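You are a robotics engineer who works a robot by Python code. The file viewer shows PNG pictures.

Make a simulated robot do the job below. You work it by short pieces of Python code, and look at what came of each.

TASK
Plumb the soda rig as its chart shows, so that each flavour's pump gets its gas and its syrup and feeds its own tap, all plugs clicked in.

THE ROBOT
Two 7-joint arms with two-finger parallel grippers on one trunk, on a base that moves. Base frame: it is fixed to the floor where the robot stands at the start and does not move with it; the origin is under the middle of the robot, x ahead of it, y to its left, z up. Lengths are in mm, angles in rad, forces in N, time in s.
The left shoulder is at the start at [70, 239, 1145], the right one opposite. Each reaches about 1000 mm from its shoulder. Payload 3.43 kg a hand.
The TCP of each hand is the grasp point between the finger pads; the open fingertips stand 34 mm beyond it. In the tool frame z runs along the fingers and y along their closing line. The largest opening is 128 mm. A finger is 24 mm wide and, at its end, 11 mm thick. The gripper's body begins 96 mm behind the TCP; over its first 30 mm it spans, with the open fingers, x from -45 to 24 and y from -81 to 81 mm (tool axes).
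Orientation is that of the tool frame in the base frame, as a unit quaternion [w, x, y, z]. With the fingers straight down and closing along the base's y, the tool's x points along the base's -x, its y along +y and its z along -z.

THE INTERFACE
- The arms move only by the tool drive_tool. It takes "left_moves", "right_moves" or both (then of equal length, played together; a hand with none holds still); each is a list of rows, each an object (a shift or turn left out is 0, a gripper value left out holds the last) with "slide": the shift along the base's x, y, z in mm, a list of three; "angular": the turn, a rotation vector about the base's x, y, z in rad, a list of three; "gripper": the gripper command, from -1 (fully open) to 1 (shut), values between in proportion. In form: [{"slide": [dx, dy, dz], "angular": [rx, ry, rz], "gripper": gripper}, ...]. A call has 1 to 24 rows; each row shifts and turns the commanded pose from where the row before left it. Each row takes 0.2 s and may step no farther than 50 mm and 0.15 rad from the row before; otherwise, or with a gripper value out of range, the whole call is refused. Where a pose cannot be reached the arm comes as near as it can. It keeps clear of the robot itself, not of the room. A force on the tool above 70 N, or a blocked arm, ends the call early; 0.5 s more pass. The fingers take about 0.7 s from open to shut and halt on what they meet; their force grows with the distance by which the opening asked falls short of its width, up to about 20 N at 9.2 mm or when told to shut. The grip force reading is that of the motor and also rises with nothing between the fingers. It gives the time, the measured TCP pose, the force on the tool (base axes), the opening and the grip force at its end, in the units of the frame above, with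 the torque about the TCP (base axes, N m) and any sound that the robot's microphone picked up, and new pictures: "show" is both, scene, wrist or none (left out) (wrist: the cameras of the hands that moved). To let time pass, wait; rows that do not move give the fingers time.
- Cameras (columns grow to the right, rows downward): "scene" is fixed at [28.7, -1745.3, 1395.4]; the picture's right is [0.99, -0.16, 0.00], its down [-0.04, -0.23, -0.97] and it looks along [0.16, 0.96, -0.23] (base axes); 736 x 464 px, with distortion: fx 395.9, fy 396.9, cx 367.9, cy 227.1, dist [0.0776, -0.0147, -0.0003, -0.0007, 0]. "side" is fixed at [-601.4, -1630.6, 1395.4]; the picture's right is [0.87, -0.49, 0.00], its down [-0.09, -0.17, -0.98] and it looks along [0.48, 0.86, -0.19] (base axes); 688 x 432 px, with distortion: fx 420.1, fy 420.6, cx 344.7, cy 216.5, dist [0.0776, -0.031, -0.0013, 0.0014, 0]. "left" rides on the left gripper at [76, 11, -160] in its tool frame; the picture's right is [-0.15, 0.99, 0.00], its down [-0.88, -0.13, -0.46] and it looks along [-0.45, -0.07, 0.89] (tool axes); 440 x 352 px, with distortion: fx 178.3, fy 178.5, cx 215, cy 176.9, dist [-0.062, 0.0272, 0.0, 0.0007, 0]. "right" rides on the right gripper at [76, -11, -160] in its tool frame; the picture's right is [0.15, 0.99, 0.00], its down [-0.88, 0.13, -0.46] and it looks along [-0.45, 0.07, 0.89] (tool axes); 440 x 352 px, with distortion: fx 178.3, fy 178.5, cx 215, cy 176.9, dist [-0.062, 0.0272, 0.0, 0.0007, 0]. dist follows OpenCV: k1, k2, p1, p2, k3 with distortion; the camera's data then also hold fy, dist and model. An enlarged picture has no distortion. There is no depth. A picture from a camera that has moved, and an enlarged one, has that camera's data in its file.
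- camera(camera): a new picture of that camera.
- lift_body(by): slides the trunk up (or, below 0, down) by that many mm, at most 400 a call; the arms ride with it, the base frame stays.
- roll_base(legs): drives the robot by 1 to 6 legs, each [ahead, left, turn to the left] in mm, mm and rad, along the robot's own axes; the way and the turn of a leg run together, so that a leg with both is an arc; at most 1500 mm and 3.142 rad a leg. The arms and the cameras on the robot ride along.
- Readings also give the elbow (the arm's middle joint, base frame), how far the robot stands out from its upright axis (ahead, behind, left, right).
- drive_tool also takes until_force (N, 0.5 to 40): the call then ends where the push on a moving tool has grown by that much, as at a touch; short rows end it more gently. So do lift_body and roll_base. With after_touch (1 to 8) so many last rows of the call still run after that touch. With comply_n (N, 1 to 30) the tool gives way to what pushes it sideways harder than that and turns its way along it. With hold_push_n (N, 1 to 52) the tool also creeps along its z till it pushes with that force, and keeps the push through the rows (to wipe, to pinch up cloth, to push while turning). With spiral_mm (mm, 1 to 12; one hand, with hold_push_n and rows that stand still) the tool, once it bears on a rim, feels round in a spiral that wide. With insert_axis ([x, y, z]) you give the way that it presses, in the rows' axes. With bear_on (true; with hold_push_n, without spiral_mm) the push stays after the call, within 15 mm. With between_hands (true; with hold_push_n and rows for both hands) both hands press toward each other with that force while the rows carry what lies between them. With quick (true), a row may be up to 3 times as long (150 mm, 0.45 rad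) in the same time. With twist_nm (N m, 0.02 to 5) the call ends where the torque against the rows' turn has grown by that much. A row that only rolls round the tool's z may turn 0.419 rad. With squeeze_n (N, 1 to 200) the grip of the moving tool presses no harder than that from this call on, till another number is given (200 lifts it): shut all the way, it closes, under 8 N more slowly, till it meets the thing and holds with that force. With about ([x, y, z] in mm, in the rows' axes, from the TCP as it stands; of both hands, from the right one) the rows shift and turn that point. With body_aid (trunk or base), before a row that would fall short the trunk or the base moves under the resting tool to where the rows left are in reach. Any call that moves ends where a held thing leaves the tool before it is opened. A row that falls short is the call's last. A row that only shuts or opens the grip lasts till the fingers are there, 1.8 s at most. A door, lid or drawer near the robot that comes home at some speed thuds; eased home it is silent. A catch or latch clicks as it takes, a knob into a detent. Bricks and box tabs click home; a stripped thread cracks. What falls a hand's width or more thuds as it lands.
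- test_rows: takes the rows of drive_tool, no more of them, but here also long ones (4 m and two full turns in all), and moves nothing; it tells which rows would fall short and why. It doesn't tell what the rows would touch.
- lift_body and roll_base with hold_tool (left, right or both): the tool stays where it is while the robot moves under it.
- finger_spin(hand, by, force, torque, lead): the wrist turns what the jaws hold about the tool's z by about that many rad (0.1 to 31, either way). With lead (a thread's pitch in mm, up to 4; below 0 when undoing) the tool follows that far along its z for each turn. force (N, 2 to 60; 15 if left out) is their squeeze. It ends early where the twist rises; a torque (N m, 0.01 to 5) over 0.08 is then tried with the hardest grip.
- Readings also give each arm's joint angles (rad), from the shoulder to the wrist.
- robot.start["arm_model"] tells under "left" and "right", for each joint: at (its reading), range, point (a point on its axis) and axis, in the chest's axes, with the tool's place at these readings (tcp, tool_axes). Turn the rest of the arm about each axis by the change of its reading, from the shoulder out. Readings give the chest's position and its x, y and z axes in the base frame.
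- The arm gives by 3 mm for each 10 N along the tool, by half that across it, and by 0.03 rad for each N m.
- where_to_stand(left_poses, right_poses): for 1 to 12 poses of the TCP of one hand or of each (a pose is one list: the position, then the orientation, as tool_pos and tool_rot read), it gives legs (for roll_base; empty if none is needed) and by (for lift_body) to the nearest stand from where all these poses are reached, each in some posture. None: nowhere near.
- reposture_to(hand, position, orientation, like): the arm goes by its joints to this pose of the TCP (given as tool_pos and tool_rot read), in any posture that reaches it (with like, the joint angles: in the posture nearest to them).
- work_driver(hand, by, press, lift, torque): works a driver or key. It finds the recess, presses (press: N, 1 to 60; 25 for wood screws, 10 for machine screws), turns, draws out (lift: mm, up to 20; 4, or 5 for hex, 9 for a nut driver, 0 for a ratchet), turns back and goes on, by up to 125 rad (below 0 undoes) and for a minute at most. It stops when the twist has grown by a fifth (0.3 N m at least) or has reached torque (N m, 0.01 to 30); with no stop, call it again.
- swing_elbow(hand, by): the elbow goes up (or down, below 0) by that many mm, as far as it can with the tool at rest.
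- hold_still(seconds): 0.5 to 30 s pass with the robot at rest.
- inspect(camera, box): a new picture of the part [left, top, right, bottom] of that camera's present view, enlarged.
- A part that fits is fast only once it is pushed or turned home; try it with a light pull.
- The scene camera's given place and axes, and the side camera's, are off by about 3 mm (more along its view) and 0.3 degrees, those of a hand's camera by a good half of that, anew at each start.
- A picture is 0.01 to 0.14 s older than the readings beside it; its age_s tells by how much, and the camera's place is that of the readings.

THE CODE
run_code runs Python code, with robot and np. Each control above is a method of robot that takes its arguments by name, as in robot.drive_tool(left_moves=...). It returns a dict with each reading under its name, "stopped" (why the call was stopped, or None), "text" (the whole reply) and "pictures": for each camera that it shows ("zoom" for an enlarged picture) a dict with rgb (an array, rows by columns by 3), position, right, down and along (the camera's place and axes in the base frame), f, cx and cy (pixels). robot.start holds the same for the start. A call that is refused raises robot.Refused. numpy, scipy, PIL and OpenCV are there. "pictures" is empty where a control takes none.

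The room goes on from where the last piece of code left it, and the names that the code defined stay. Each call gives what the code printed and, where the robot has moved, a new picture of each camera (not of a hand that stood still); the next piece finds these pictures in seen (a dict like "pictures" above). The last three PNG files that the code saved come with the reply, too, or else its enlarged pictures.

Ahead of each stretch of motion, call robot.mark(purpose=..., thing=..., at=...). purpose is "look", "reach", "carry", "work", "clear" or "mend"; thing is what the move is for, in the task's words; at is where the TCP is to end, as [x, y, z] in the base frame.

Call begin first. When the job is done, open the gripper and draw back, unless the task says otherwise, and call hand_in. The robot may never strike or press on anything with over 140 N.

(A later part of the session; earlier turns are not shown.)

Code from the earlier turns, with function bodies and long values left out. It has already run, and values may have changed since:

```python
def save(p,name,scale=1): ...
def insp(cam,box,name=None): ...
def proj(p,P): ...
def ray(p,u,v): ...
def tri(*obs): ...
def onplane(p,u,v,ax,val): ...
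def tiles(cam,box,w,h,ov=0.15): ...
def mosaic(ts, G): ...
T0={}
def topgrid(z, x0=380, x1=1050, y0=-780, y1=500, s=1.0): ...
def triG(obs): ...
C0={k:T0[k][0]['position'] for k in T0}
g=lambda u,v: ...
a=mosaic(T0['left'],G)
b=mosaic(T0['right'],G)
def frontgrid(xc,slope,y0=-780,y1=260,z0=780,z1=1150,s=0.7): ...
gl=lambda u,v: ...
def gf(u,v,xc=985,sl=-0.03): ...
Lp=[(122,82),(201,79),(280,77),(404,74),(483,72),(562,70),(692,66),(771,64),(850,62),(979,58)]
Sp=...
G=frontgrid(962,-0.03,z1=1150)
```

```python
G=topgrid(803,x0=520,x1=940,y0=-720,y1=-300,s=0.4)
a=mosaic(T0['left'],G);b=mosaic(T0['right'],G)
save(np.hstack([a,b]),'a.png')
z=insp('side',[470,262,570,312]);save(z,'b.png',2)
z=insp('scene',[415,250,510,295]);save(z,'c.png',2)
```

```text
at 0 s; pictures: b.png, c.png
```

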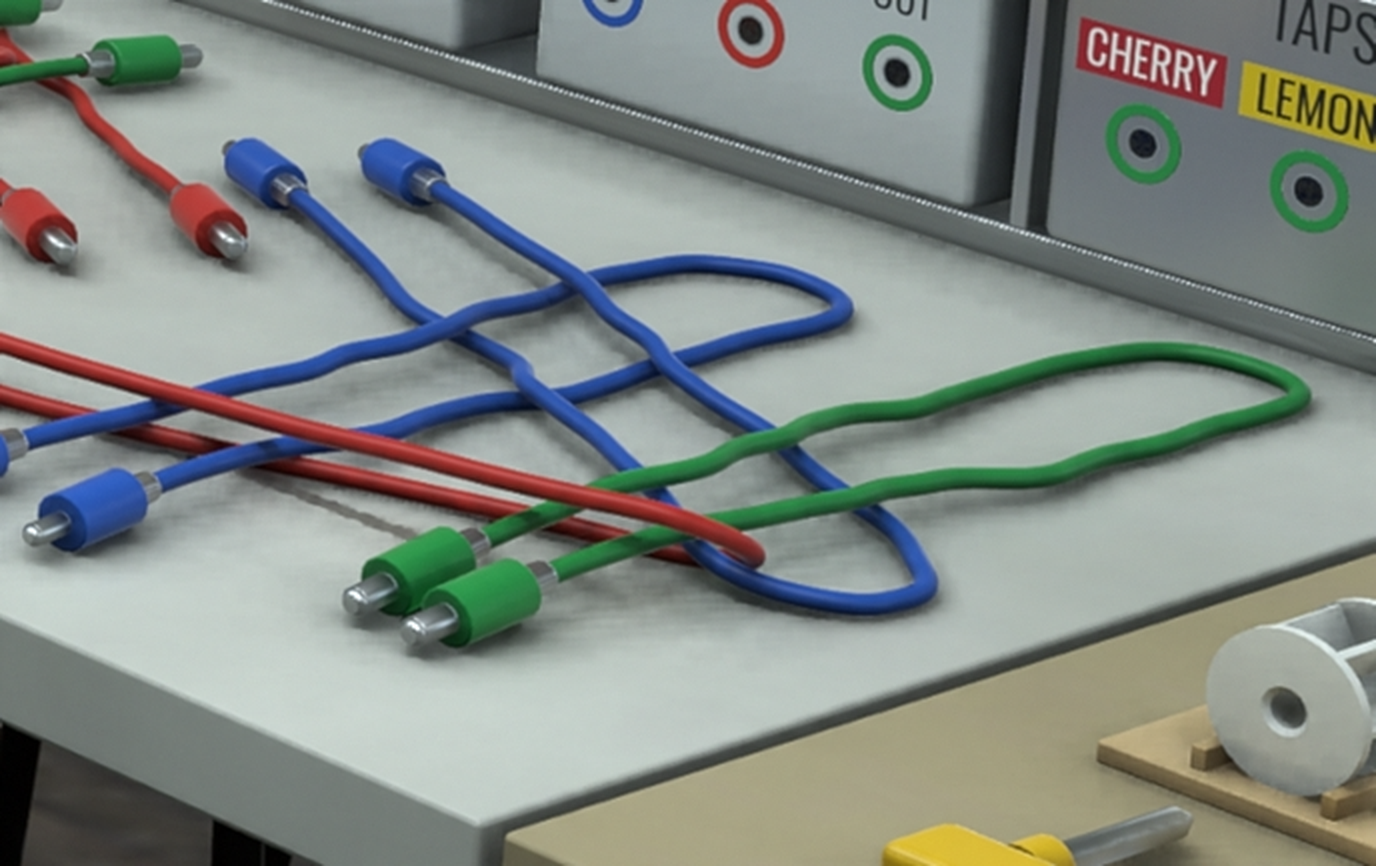

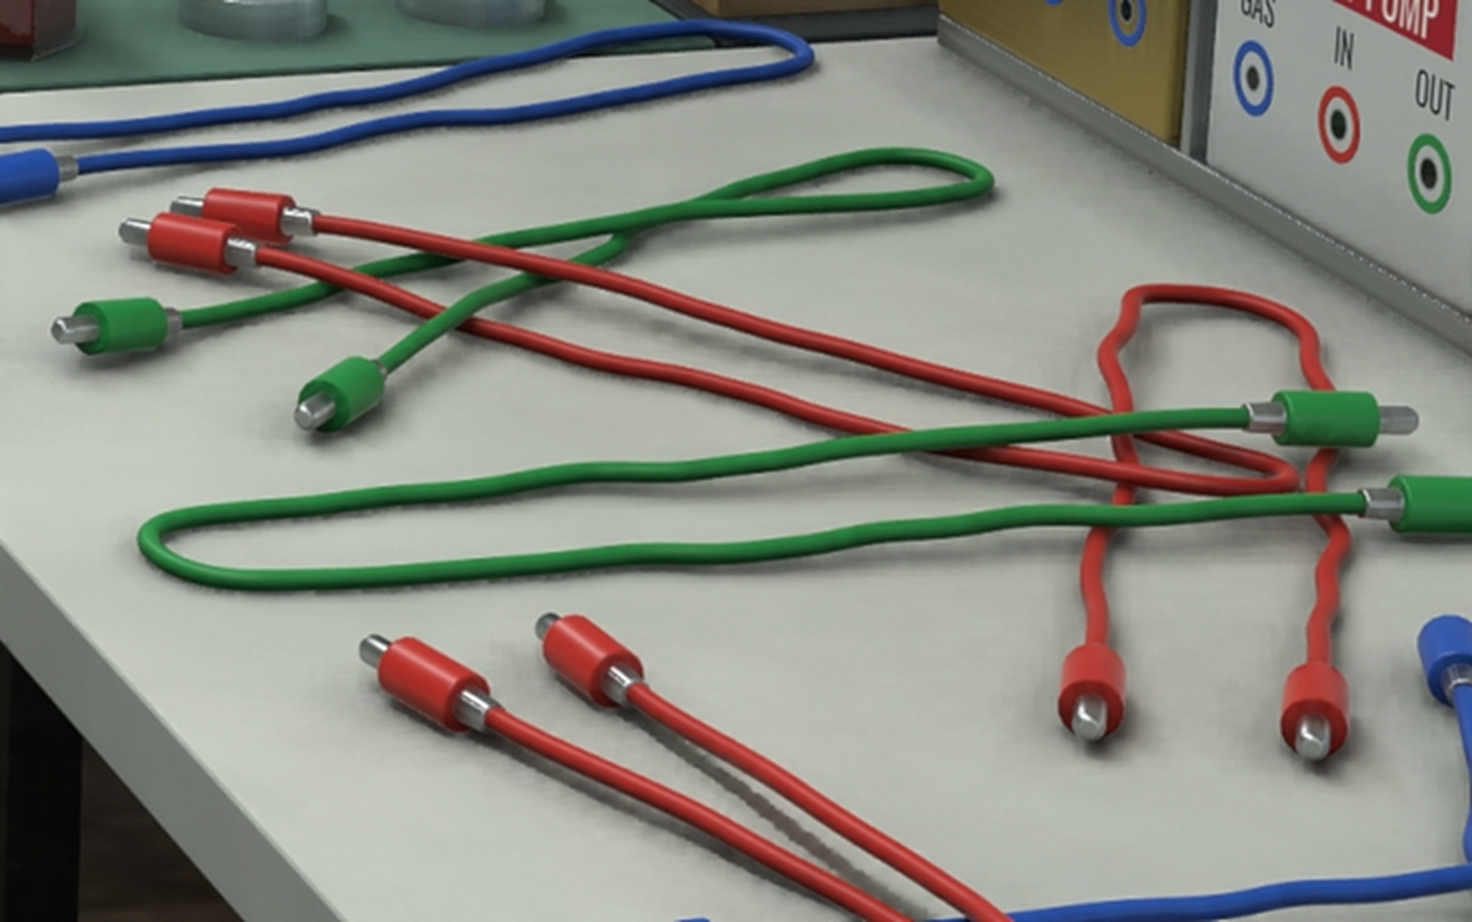

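View /workdir/runs/start0/a.png

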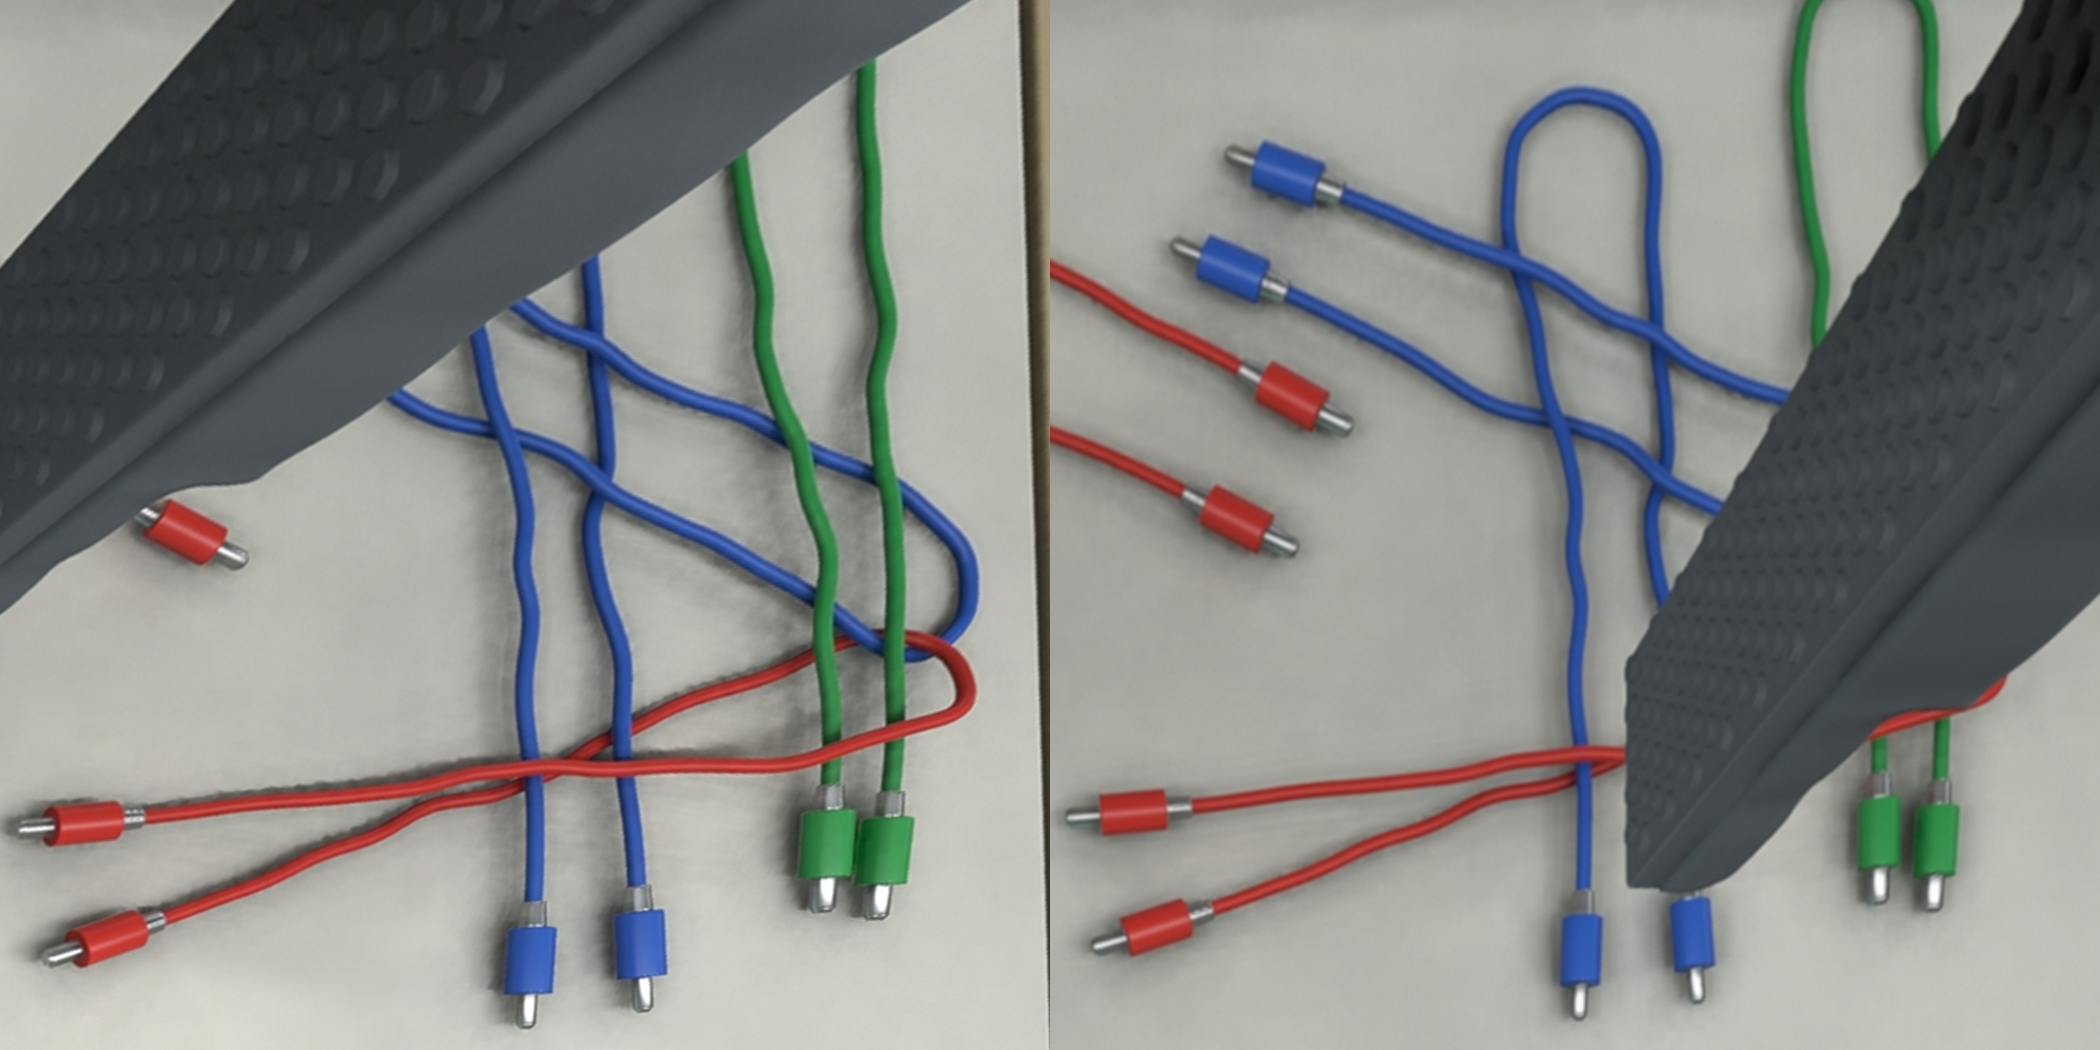

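```python
z=insp('scene',[375,50,455,135]);save(z,'a.png',1.5)
z=insp('side',[370,55,450,150]);save(z,'b.png',1.5)
zb=insp('left',[130,0,270,112]);zb2=insp('right',[200,0,340,112]);save(np.hstack([zb['rgb'],zb2['rgb']]),'c.png',1.5)
print(robot.start['text'])
```

```text
time_s: 0.0
left_tool_pos: [522.0, 29.8, 1369.9]
left_tool_rot: [0.001, 0.0, 1.0, 0.0]
left_ft_force: [0.8, -0.9, -0.1]
left_torque: [0.03, 0.0, 0.0]
left_opening: 128.0
left_gripper_force: 0.1
left_joint angles: [2.351, 0.197, -1.527, 1.168, -0.894, 2.009, -1.995]
left_elbow: [374.4, 292.6, 1445.1]
right_tool_pos: [416.5, -317.8, 1383.0]
right_tool_rot: [0.0, 0.001, 1.0, 0.0]
right_ft_force: [0.2, -0.5, -0.3]
right_torque: [0.03, -0.02, -0.01]
right_opening: 127.9
right_gripper_force: 0.0
right_joint angles: [-0.093, 2.545, 0.641, 1.573, 2.592, -1.829, 0.541]
right_elbow: [128.0, -463.5, 1506.4]
trunk travel left (down, up): [-625.0, 315.0]
robot x, y, heading: [1.1, 5.1, 0.002]
stands out: [575.0, 299.0, 364.0, 553.0]
chest position: [3.5, -1.7, 1144.3]
chest axes: [[1.0, 0.0, -0.0031], [0.0, 1.0, 0.001], [0.0031, -0.001, 1.0]]
at 0 s; pictures: a.png, b.png, c.png
```

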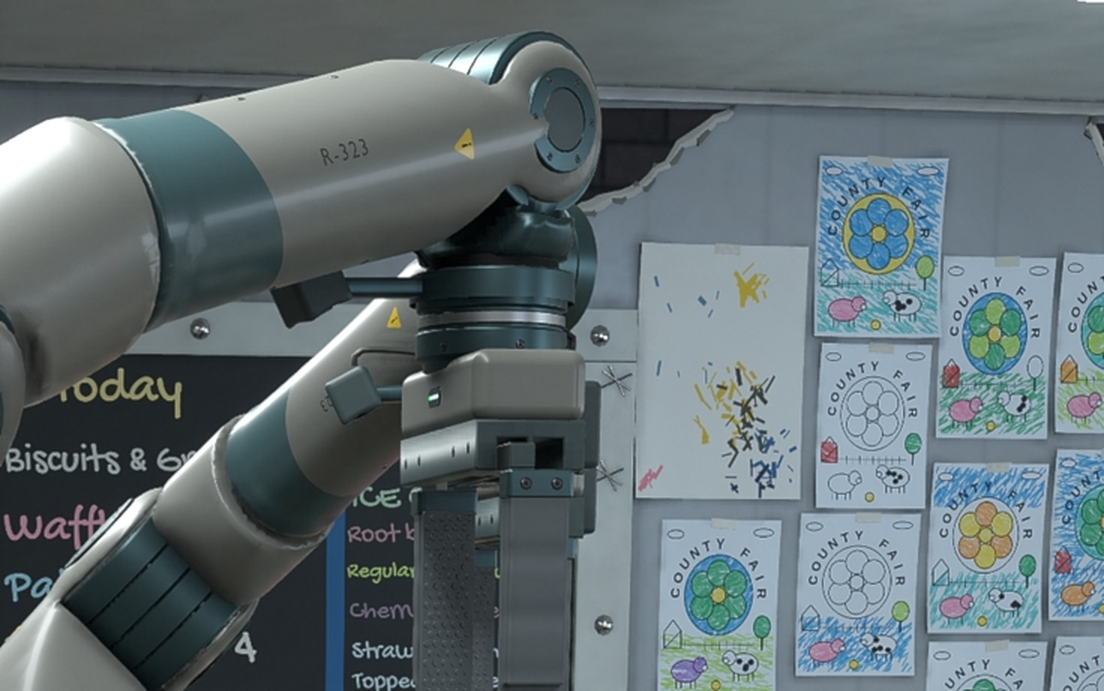

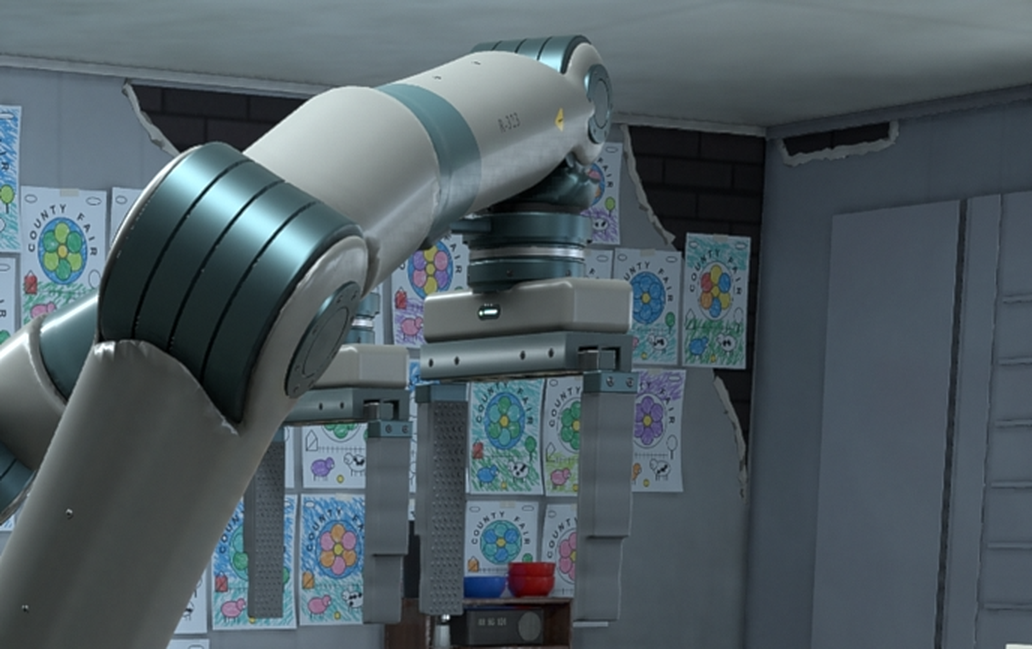

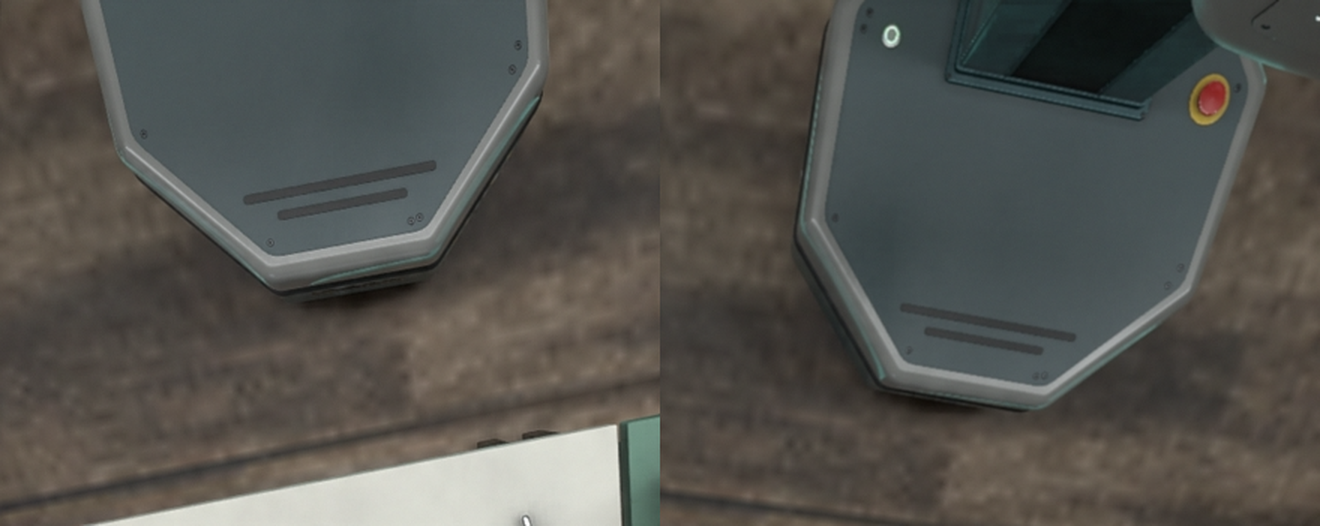

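```python
from scipy.spatial.transform import Rotation as Ro
from scipy.optimize import least_squares
AM=robot.start['arm_model']
def rod(a,t):
    K=np.array([[0,-a[2],a[1]],[a[2],0,-a[0]],[-a[1],a[0],0]]);return np.eye(3)+np.sin(t)*K+(1-np.cos(t))*K@K
MM={}
for h in AM:
    m=AM[h];ax=np.array(m['axis']);ax/=np.linalg.norm(ax,axis=1)[:,None]
    MM[h]=dict(at=np.array(m['at']),rg=np.array(m['range']),pt=np.array(m['point']),ax=ax,tcp=np.array(m['tcp']),R=Ro.from_matrix(np.array(m['tool_axes']).T).as_matrix())
def fk(h,q):
    m=MM[h];R=np.eye(3);t=np.zeros(3);P=[];A=[]
    for i in range(7):
        P.append(R@m['pt'][i]+t);A.append(R@m['ax'][i])
        Ri=rod(m['ax'][i],q[i]-m['at'][i]);t=t+R@(m['pt'][i]-Ri@m['pt'][i]);R=R@Ri
    return R@m['tcp']+t,R@m['R'],np.array(P),np.array(A)
def ik(h,p,R,q0,it=60,bias=0.3):
    m=MM[h];q=np.array(q0,float);lo,hi=m['rg'].T;mid=(lo+hi)/2;hw=(hi-lo)/2
    for k in range(it):
        pp,RR,P,A=fk(h,q)
        e=np.r_[(p-pp)/300,Ro.from_matrix(R@RR.T).as_rotvec()]
        J=np.vstack([np.cross(A,pp-P).T/300,A.T])
        Ji=J.T@np.linalg.inv(J@J.T+1e-4*np.eye(6))
        gq=-((q-mid)/hw)**5*(bias if k<it-8 else 0)
        dq=Ji@e+(np.eye(7)-Ji@J)@gq
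        dq*=min(1,0.3/max(1e-9,np.abs(dq).max()))
        q=np.clip(q+dq,lo,hi)
    pp,RR,P,A=fk(h,q)
    err=np.linalg.norm(p-pp)+300*np.linalg.norm(Ro.from_matrix(R@RR.T).as_rotvec())
    return q,err,np.minimum(q-lo,hi-q),P
def Rt(psi,th):
    psi=np.radians(psi);th=np.radians(th);a=np.array([np.cos(psi),np.sin(psi),0]);ez=np.array([0,0,1.])
    z=np.sin(th)*a-np.cos(th)*ez;y=np.array([-np.sin(psi),np.cos(psi),0]);return np.c_[np.cross(y,z),y,z]
def q2R(q): return Ro.from_quat([q[1],q[2],q[3],q[0]]).as_matrix()
def R2q(R):
    x,y,z,w=Ro.from_matrix(R).as_quat();return [float(w),float(x),float(y),float(z)]
np.set_printoptions(precision=2,suppress=True,linewidth=170)
S=robot.start
for h in MM:
    p,R,P,A=fk(h,S[h+'_joint angles']);print(p+S['chest position'],P[3]+S['chest position'])
chest=np.array([200,-240,1250.])
seeds={'left+':[1.2,1.0,-1.0,1.3,-0.6,1.2,-2.2],'left-':[1.2,1.0,-1.0,1.3,2.4,-1.2,0.8],'right+':[1.2,1.0,1.0,1.3,0.6,1.2,2.2],'right+2':[1.2,1.0,1.0,1.3,0.6,1.2,-2.8],'right-':[1.2,1.0,1.0,1.3,-2.4,-1.2,-0.8],'right-2':[0,2.0,0.6,1.5,2.5,-1.2,0.5]}
for nm,sd in seeds.items():
    h='left' if nm[0]=='l' else 'right'
    print(nm)
    for y in ([185,0,-240,-430] if h=='left' else [-667,-480,-240,-50]):
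        R=Rt(2,30);T=np.array([940-0.034*y,y,852.]);q,err,mg,P=ik(h,T-34*R[:,2]-chest,R,sd)
        print('  ',y,q,round(err,1),mg.min().round(2),(P[3]+chest).round())
```

```text
[ 517.01   31.79 1372.94] [ 371.18  291.03 1446.5 ]
[ 411.54 -315.44 1385.47] [ 128.84 -464.16 1506.84]
left+
   185 [ 1.34  0.99 -1.67  1.59 -2.11  0.89 -2.29] 0.0 0.71 [ 519.  342. 1187.]
   0 [ 1.37  0.7  -1.73  1.68 -2.27  1.09 -1.9 ] 0.0 0.6 [ 607.  253. 1178.]
   -240 [ 1.45  0.19 -1.86  1.44 -2.2   1.17 -1.63] 0.0 0.59 [ 689.   51. 1193.]
   -430 [ 1.39 -0.28 -1.82  0.86 -2.1   1.16 -1.76] 0.0 0.12 [ 662. -149. 1173.]
left-
   185 [ 1.05  0.98 -1.23  1.59  0.95 -1.06  0.72] 0.0 0.92 [ 502.  338. 1127.]
   0 [ 1.15  0.7  -1.39  1.68  0.79 -1.25  1.08] 0.0 0.76 [ 587.  252. 1114.]
   -240 [ 1.25  0.22 -1.52  1.44  0.75 -1.36  1.33] 0.0 0.62 [ 671.   60. 1117.]
   -430 [ 1.24 -0.27 -1.49  0.86  0.72 -1.31  1.26] 0.0 0.13 [ 650. -144. 1123.]
right+
   -667 [ 1.55 -0.25  2.02  1.46  2.12  1.02  1.61] 0.0 0.15 [ 688. -400. 1231.]
   -480 [ 0.74 -0.4   0.64  1.62  2.66  1.55  2.52] 51.6 0.0 [ 558. -329.  973.]
   -240 [ 0.59 -0.4   0.05  1.47  2.63  1.54  3.  ] 138.9 0.0 [ 513. -313.  941.]
   -50 [ 0.68 -0.4  -0.    1.18  2.43  1.5   3.  ] 419.2 0.0 [ 540. -311.  964.]
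right+2
   -667 [ 1.43 -0.3   1.81  1.46 -0.92 -1.15 -1.43] 0.0 0.11 [ 681. -384. 1186.]
   -480 [ 0.57 -0.03  0.05  1.66  2.86  1.68 -3.  ] 171.3 0.0 [ 525. -466.  908.]
   -240 [ 0.61 -0.32 -0.22  1.46  2.86  1.61 -2.92] 3.1 0.0 [ 524. -337.  937.]
   -50 [ 0.79 -0.4  -0.51  1.    2.86  1.48 -2.51] 102.0 0.0 [ 563. -296.  999.]
right-
   -667 [ 1.12 -0.29  1.3   1.46 -0.65 -1.42 -1.15] 0.0 0.11 [ 648. -386. 1075.]
   -480 [ 0.6   0.15 -0.16  1.62  0.18 -1.66  0.14] 0.0 0.34 [ 532. -537.  918.]
   -240 [ 0.88  0.11 -0.92  1.46  0.36 -1.58  0.86] 0.0 0.42 [ 610. -499.  994.]
   -50 [ 1.14 -0.23 -1.32  0.99  0.56 -1.38  1.15] 0.0 0.17 [ 644. -351. 1089.]
right-2
   -667 [-1.15  2.52  0.33  1.47  1.41 -0.21  1.05] 79.3 0.0 [ 602. -720. 1368.]
   -480 [-1.15  2.57  0.6   1.66  1.   -0.54  1.6 ] 174.1 0.0 [ 614. -696. 1378.]
   -240 [-1.15  2.57  0.43  1.96  2.86  0.85 -0.71] 482.2 0.0 [ 613. -700. 1374.]
   -50 [-1.15  2.57  1.38  2.5   2.86  2.01 -1.19] 1180.6 0.0 [ 613. -685. 1400.]
at 0 s; pictures: none, as the robot has not moved
```

```python
PL={'B1a':(567,139,190),'B1b':(585,98,196),'G1a':(574,-55,207),'G1b':(617,-124,228),'R1a':(644,43,135),'R1b':(619,20,128),'G2a':(884,-209,-3),'G2b':(885,-267,-3),'R2a':(778,-395,243),'R2b':(728,-374,242),'R3a':(612,-332,93),'R3b':(565,-342,105),'B2a':(866,-394,69),'B2b':(829,-372,66),'B3a':(557,-510,178),'B3b':(563,-554,183),'G3a':(605,-628,178),'G3b':(601,-651,175)}
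def track(h,q,chest,T0_,ps0,T1,ps1,th=25,n=10):
    worst=9;we=0
    for s in np.linspace(0,1,n+1)[1:]:
        R=Rt(ps0+s*(ps1-ps0),th);T=T0_+s*(T1-T0_)
        q,err,mg,P=ik(h,T-34*R[:,2]-chest,R,q,it=14)
        worst=min(worst,mg.min());we=max(we,err)
    return q,worst,we,P[3]+chest
for chest in [np.array([170,-240,1250.]),np.array([170,-240,1400.])]:
    print('chest',chest)
    for h,sd,y0,names in [('left',[1.6,1.0,-1.5,1.3,-1.6,1.2,-2.0],0,['B1a','G1a','G1b','R1a','G2a','R2a','R3a','B2a']),('right',[1.6,1.0,-1.5,1.3,1.5,-1.2,1.0],-480,['G2a','G1a','G1b','R2a','R3a','B2a','B3a','G3b'])]:
        R=Rt(2,25);T=np.array([940-0.034*y0,y0,852.]);q,err,mg,P=ik(h,T-34*R[:,2]-chest,R,sd)
        print(h,q,err,P[3]+chest)
        for y in ([185,-240,-380] if h=='left' else [-667,-240,-100]):
            r=track(h,q,chest,T,2,np.array([940-0.034*y,y,852.]),2);print('  port',y,r[0],round(r[1],2),round(r[2],1),r[3].round())
        for nme in names:
            x,y,ps=PL[nme]
            if h=='right' and ps>235: ps-=360
            r=track(h,q,chest,T,2,np.array([x,y,806.]),ps);print('  ',nme,r[0],round(r[1],2),round(r[2],1),r[3].round())
```

```text
chest [ 170. -240. 1250.]
left [ 1.42  0.63 -1.75  1.49 -2.07  1.06 -2.06] 1.9090533370600316e-13 [ 596.94  226.51 1190.31]
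  port 185 [ 1.39  0.89 -1.71  1.4  -1.92  0.93 -2.45] 0.55 0.0 [ 525.  314. 1194.]
  port -240 [ 1.44  0.14 -1.81  1.23 -2.04  1.14 -1.84] 0.55 0.0 [ 661.   31. 1190.]
  port -380 [ 1.4  -0.21 -1.78  0.8  -1.98  1.14 -1.94] 0.19 0.0 [ 642. -121. 1176.]
   B1a [ 1.27  1.1  -1.73  1.87 -1.48  1.46  0.92] 0.39 0.0 [ 447.  368. 1179.]
   G1a [ 1.26  0.81 -1.73  1.97 -1.48  1.28  1.57] 0.39 0.0 [ 537.  290. 1148.]
   G1b [ 1.25  0.72 -1.7   1.91 -1.5   1.15  1.95] 0.37 0.0 [ 561.  259. 1139.]
   R1a [ 1.42  0.66 -1.92  1.81 -1.63  1.58  0.39] 0.4 0.0 [ 587.  240. 1187.]
   G2a [ 1.37  0.29 -1.82  1.51 -2.2   1.14 -1.75] 0.66 0.0 [ 646.   92. 1160.]
   R2a [ 1.44 -0.4  -1.4   0.03 -1.36  1.66  0.01] 0.0 580.3 [ 616. -196. 1206.]
   R3a [ 1.41 -0.24 -1.95  1.44 -1.6   1.64  0.2 ] 0.16 0.0 [ 638. -131. 1172.]
   B2a [ 1.28 -0.4  -1.78  0.37 -1.98  1.57 -0.96] 0.0 146.7 [ 601. -196. 1136.]
right [ 1.21  0.62 -1.38  1.42  0.97 -1.2   0.82] 2.300523673351742e-13 [ 583.48 -699.53 1127.45]
  port -667 [ 1.14  0.82 -1.23  1.25  1.12 -1.09  0.41] 0.82 0.0 [ 527. -771. 1130.]
  port -240 [ 1.25  0.18 -1.45  1.25  0.87 -1.31  1.09] 0.58 0.0 [ 644. -522. 1121.]
  port -100 [ 1.27 -0.16 -1.47  0.9   0.86 -1.28  1.09] 0.25 0.0 [ 637. -380. 1130.]
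   G2a [ 1.17  0.15 -1.51  1.39  0.76 -1.39  1.34] 0.55 0.0 [ 632. -510. 1086.]
   G1a [ 1.24 -0.28 -1.72  1.16  1.67 -1.63 -2.15] 0.12 0.0 [ 617. -329. 1117.]
   G1b [ 1.31 -0.2  -1.8   1.23  1.64 -1.68 -2.51] 0.2 0.0 [ 634. -360. 1138.]
   R2a [ 1.24  0.27 -1.56  1.29  1.26 -1.85  3.  ] 0.0 23.0 [ 635. -562. 1114.]
   R3a [ 0.97  0.8  -1.43  2.14  1.21 -1.13 -0.34] 0.37 0.0 [ 505. -764. 1075.]
   B2a [ 1.07  0.64 -1.28  1.44  1.39 -1.11 -0.51] 0.84 0.0 [ 560. -708. 1087.]
   B3a [ 1.16  0.9  -1.6   1.98  1.59 -1.54 -2.03] 0.46 0.0 [ 502. -795. 1134.]
   G3b [ 1.14  1.08 -1.53  1.73  1.61 -1.6  -2.41] 0.41 0.0 [ 448. -840. 1156.]
chest [ 170. -240. 1400.]
left [ 1.21  0.52 -1.8   1.24 -2.19  0.84 -2.05] 4.098575306661406e-13 [ 596.64  185.88 1257.04]
  port 185 [ 1.19  0.76 -1.78  1.14 -1.95  0.66 -2.47] 0.54 0.0 [ 544.  271. 1271.]
  port -240 [ 1.21  0.04 -1.85  0.93 -2.16  0.94 -1.9 ] 0.44 0.0 [ 636.  -12. 1243.]
  port -380 [ 1.09 -0.4  -1.77  0.03 -1.94  0.82 -2.38] 0.0 113.1 [ 572. -196. 1217.]
   B1a [ 0.93  0.96 -1.62  1.59 -1.63  1.31  0.79] 0.5 0.0 [ 456.  332. 1237.]
   G1a [ 0.94  0.71 -1.63  1.69 -1.67  1.22  1.4 ] 0.47 0.0 [ 514.  256. 1195.]
   G1b [ 0.93  0.63 -1.59  1.63 -1.68  1.1   1.76] 0.46 0.0 [ 529.  226. 1181.]
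   R1a [ 1.1   0.58 -1.83  1.52 -1.85  1.49  0.28] 0.5 0.0 [ 569.  208. 1224.]
   G2a [ 1.15  0.19 -1.87  1.2  -2.35  0.93 -1.78] 0.52 0.0 [ 621.   51. 1216.]
   R2a [ 1.4  -0.4  -1.08  0.03 -1.3   1.27  0.22] 0.0 701.3 [ 617. -193. 1350.]
   R3a [ 1.05 -0.26 -1.94  1.13 -1.94  1.62  0.04] 0.14 0.0 [ 584. -140. 1190.]
   B2a [ 1.08 -0.3  -1.79  0.47 -2.16  1.41 -0.85] 0.08 179.8 [ 586. -157. 1206.]
right [ 0.97  0.5  -1.29  1.16  0.81 -1.    0.72] 2.824219559621148e-13 [ 564.75 -654.81 1187.15]
  port -667 [ 0.91  0.66 -1.09  0.96  1.02 -0.89  0.25] 0.92 0.0 [ 528. -717. 1194.]
  port -240 [ 0.98  0.06 -1.28  0.96  0.61 -1.13  0.93] 0.47 0.0 [ 598. -475. 1169.]
  port -100 [ 1.05 -0.36 -1.31  0.37  0.64 -0.96  0.87] 0.04 0.0 [ 579. -299. 1214.]
   G2a [ 0.86  0.04 -1.31  1.06  0.45 -1.2   1.15] 0.44 0.0 [ 569. -463. 1129.]
   G1a [ 0.95 -0.37 -1.7   0.76  1.38 -1.56 -2.41] 0.03 0.0 [ 550. -292. 1173.]
   G1b [ 1.02 -0.29 -1.79  0.86  1.36 -1.6  -2.73] 0.11 0.0 [ 575. -327. 1184.]
   R2a [ 0.76  0.04 -0.86  0.94  0.37 -1.87  2.64] 0.13 0.0 [ 549. -473. 1106.]
   R3a [ 0.71  0.71 -1.4   1.85  1.07 -0.98 -0.56] 0.67 0.0 [ 465. -734. 1142.]
   B2a [ 0.86  0.49 -1.2   1.12  1.32 -0.97 -0.75] 0.89 0.0 [ 542. -653. 1155.]
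   B3a [ 0.89  0.79 -1.56  1.7   1.39 -1.41 -2.19] 0.59 0.0 [ 489. -759. 1196.]
   G3b [ 0.87  0.92 -1.46  1.44  1.46 -1.43 -2.54] 0.46 0.0 [ 457. -800. 1220.]
at 0 s; pictures: none, as the robot has not moved
```

```python
def rows_between(p0,R0,p1,R1,maxd=48,maxa=0.14,n=None):
    rv=Ro.from_matrix(R1@R0.T).as_rotvec();d=np.asarray(p1)-p0
    if n is None: n=max(1,int(np.ceil(max(np.linalg.norm(d)/maxd,np.linalg.norm(rv)/maxa))))
    return [dict(slide=(d/n).tolist(),angular=(rv/n).tolist()) for i in range(n)]
def tcp_of(T,psi,th): 
    R=Rt(psi,th);return np.asarray(T,float)-34*R[:,2],R
off=np.array([200,-240,0.])
def test_seq(h,seq,S,off=np.zeros(3)):
    p=np.array(S[h+'_tool_pos']);R=q2R(S[h+'_tool_rot']);rows=[]
    for T,ps,th in seq:
        p1,R1=tcp_of(np.array(T)-off,ps,th);rows+=rows_between(p,R,p1,R1,n=1);p,R=p1,R1
    r=robot.test_rows(**{h+'_moves':rows});return r
r=test_seq('right',[((884,-267,812),-3,25),((950,-667,852),2,25),((750,-600,900),90,25),((560,-510,806),178,25),((750,-400,900),90,25),((950,-189,852),2,25)],S,off);print(r)
r=test_seq('left',[((884,-209,812),-3,25),((950,-293,852),2,25),((750,-100,900),100,25),((570,139,806),190,25),((750,100,900),100,25),((935,185,852),2,25)],S,off);print(r)
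za=insp('scene',[600,230,736,390]);zb=insp('side',[570,205,688,335])
save(za,'a.png');save(zb,'b.png')
```

```text
{'stopped': None, 'text': 'right hand would fall short: row 1, 2, 6 (row 1: joint 1, 2 at its end (1 is at the shoulder); short by 234.0 mm and 0.157 rad; another posture of the arm reaches the last pose; with body_aid the robot looks for a place from which the rows are in reach)', 'right hand would fall short': 'row 1, 2, 6 (row 1: joint 1, 2 at its end (1 is at the shoulder); short by 234.0 mm and 0.157 rad; another posture of the arm reaches the last pose; with body_aid the robot looks for a place from which the rows are in reach)', 'pictures': {}}
{'stopped': None, 'text': 'every row is in reach', 'every row is in reach': '', 'pictures': {}}
at 0 s; pictures: scene, side, a.png, b.png
```

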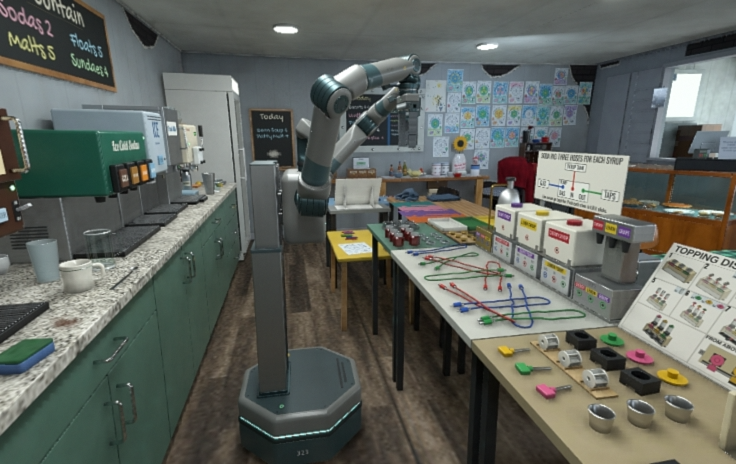

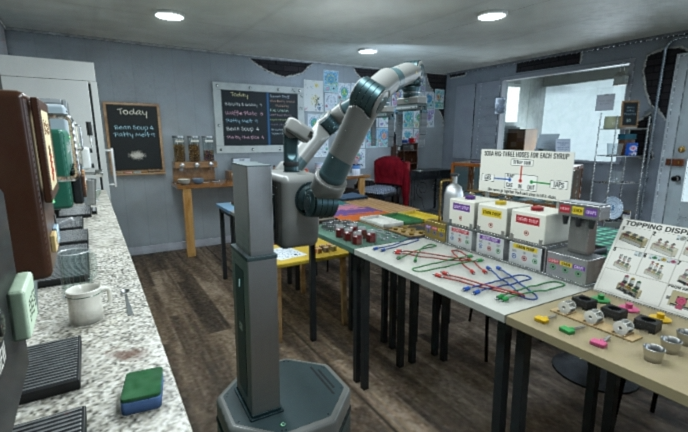

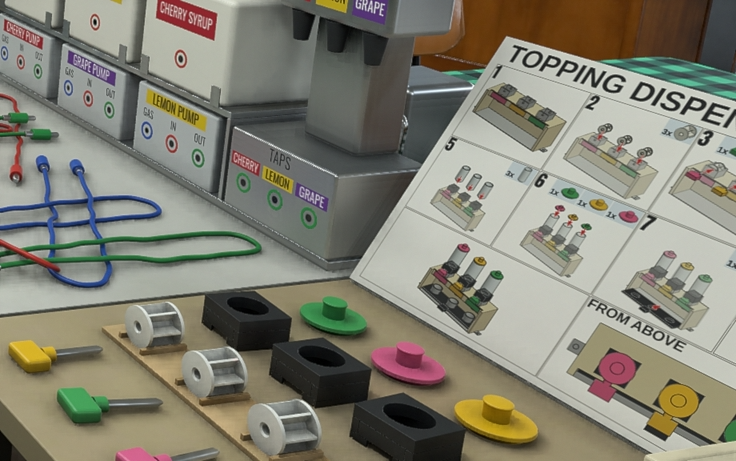

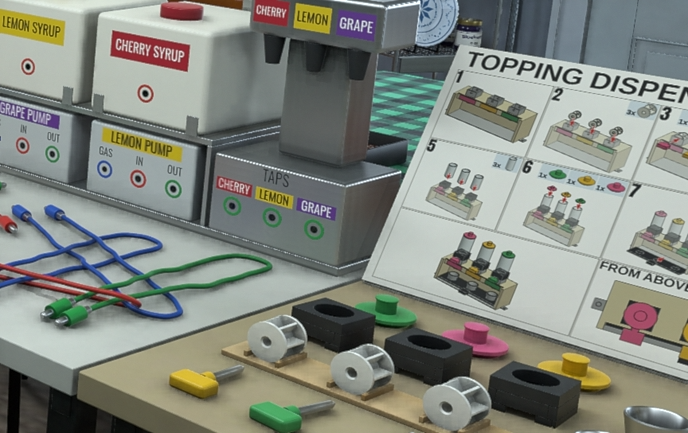

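```python
print(tri((za,350,277),(zb,362,279)),tri((za,507,37),(zb,459,45)))
LOG=[]
def upd(r,quiet=False):
    global S
    S=dict(S);S.update({k:v for k,v in r.items() if k!='pictures'});LOG.append({k:v for k,v in r.items() if k!='pictures'})
    if not quiet: print(r['text'])
    return r
robot.mark(purpose='reach',thing='green hose plug',at=[840,-267,930])
r=upd(robot.roll_base(legs=[[205,-245,0]]))
```

```text
(array([ 984.57, -726.44,  808.12]), [0.0, 0.0]) (array([1132.41, -721.87, 1066.68]), [0.2, 0.2])
time_s: 2.9
left_tool_pos: [723.0, -219.0, 1370.0]
left_tool_rot: [-0.001, 0.001, 1.0, 0.0]
left_ft_force: [0.3, 0.2, 0.5]
left_torque: [-0.04, 0.01, 0.04]
left_opening: 128.0
left_gripper_force: 0.1
left_joint angles: [2.351, 0.197, -1.527, 1.168, -0.894, 2.011, -1.995]
left_elbow: [572.5, 39.3, 1447.1]
right_tool_pos: [616.0, -566.2, 1381.8]
right_tool_rot: [0.0, 0.003, 1.0, 0.001]
right_ft_force: [0.8, -1.2, 0.4]
right_torque: [0.0, -0.03, 0.0]
right_opening: 127.9
right_gripper_force: 0.0
right_joint angles: [-0.093, 2.545, 0.642, 1.573, 2.592, -1.831, 0.541]
right_elbow: [329.7, -713.0, 1504.6]
trunk travel left (down, up): [-625.0, 315.0]
robot x, y, heading: [203.3, -245.9, -0.006]
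stands out: [575.0, 299.0, 365.0, 553.0]
chest position: [204.3, -248.9, 1144.8]
chest axes: [[1.0, -0.0036, -0.0027], [0.0036, 1.0, 0.0006], [0.0027, -0.0006, 1.0]]
at 3 s; pictures: scene, right, left, side
```

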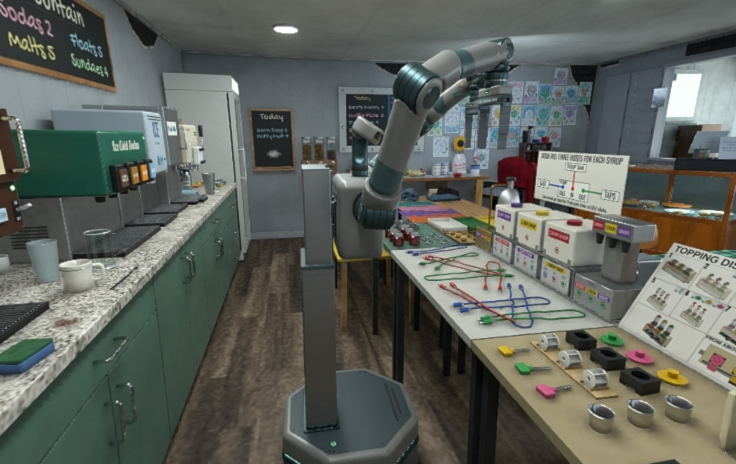

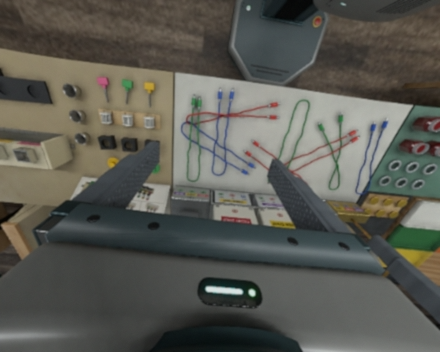

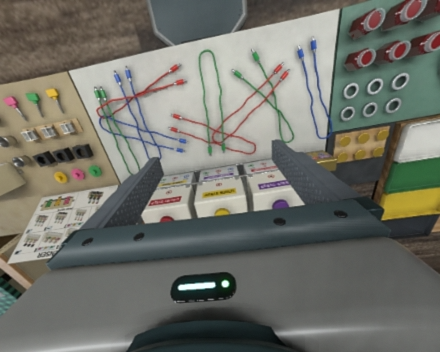

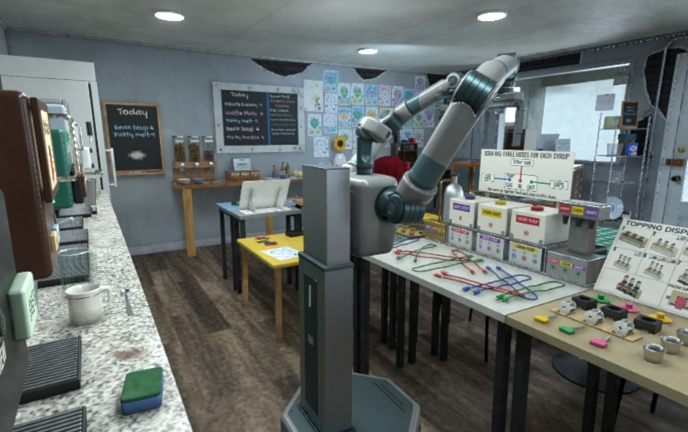

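```python
T1={}
T1['left']=tiles('left',[80,30,335,190],73,58)
T1['right']=tiles('right',[170,80,395,215],73,58)
G=topgrid(807,x0=460,x1=1040,y0=-760,y1=280,s=0.7)
a=mosaic(T1['left'],G);b=mosaic(T1['right'],G)
save(a,'a.png');save(b,'b.png')
for h in ('left','right'):
    for SS,TT in ((robot.start,T0),(S,T1)):
        R=q2R(SS[h+'_tool_rot']);p=TT[h][0]
        print(h,R.T@(p['position']-np.array(SS[h+'_tool_pos'])),(R.T@p['along']*1000),(R.T@p['right']*1000))
```

```text
left [  77.18   10.9  -158.95] [-449.62  -65.6   890.8 ] [-145.    989.4    -0.41]
left [  76.84   10.85 -160.15] [-452.31  -66.8   889.4 ] [-147.52  989.     -0.7 ]
right [  76.78  -11.05 -159.6 ] [-450.76   68.7   890.  ] [146.78 989.21  -2.1 ]
right [  75.73  -11.43 -160.72] [-450.8    67.53  890.03] [148.24 988.93  -0.02]
at 3 s; pictures: a.png, b.png
```

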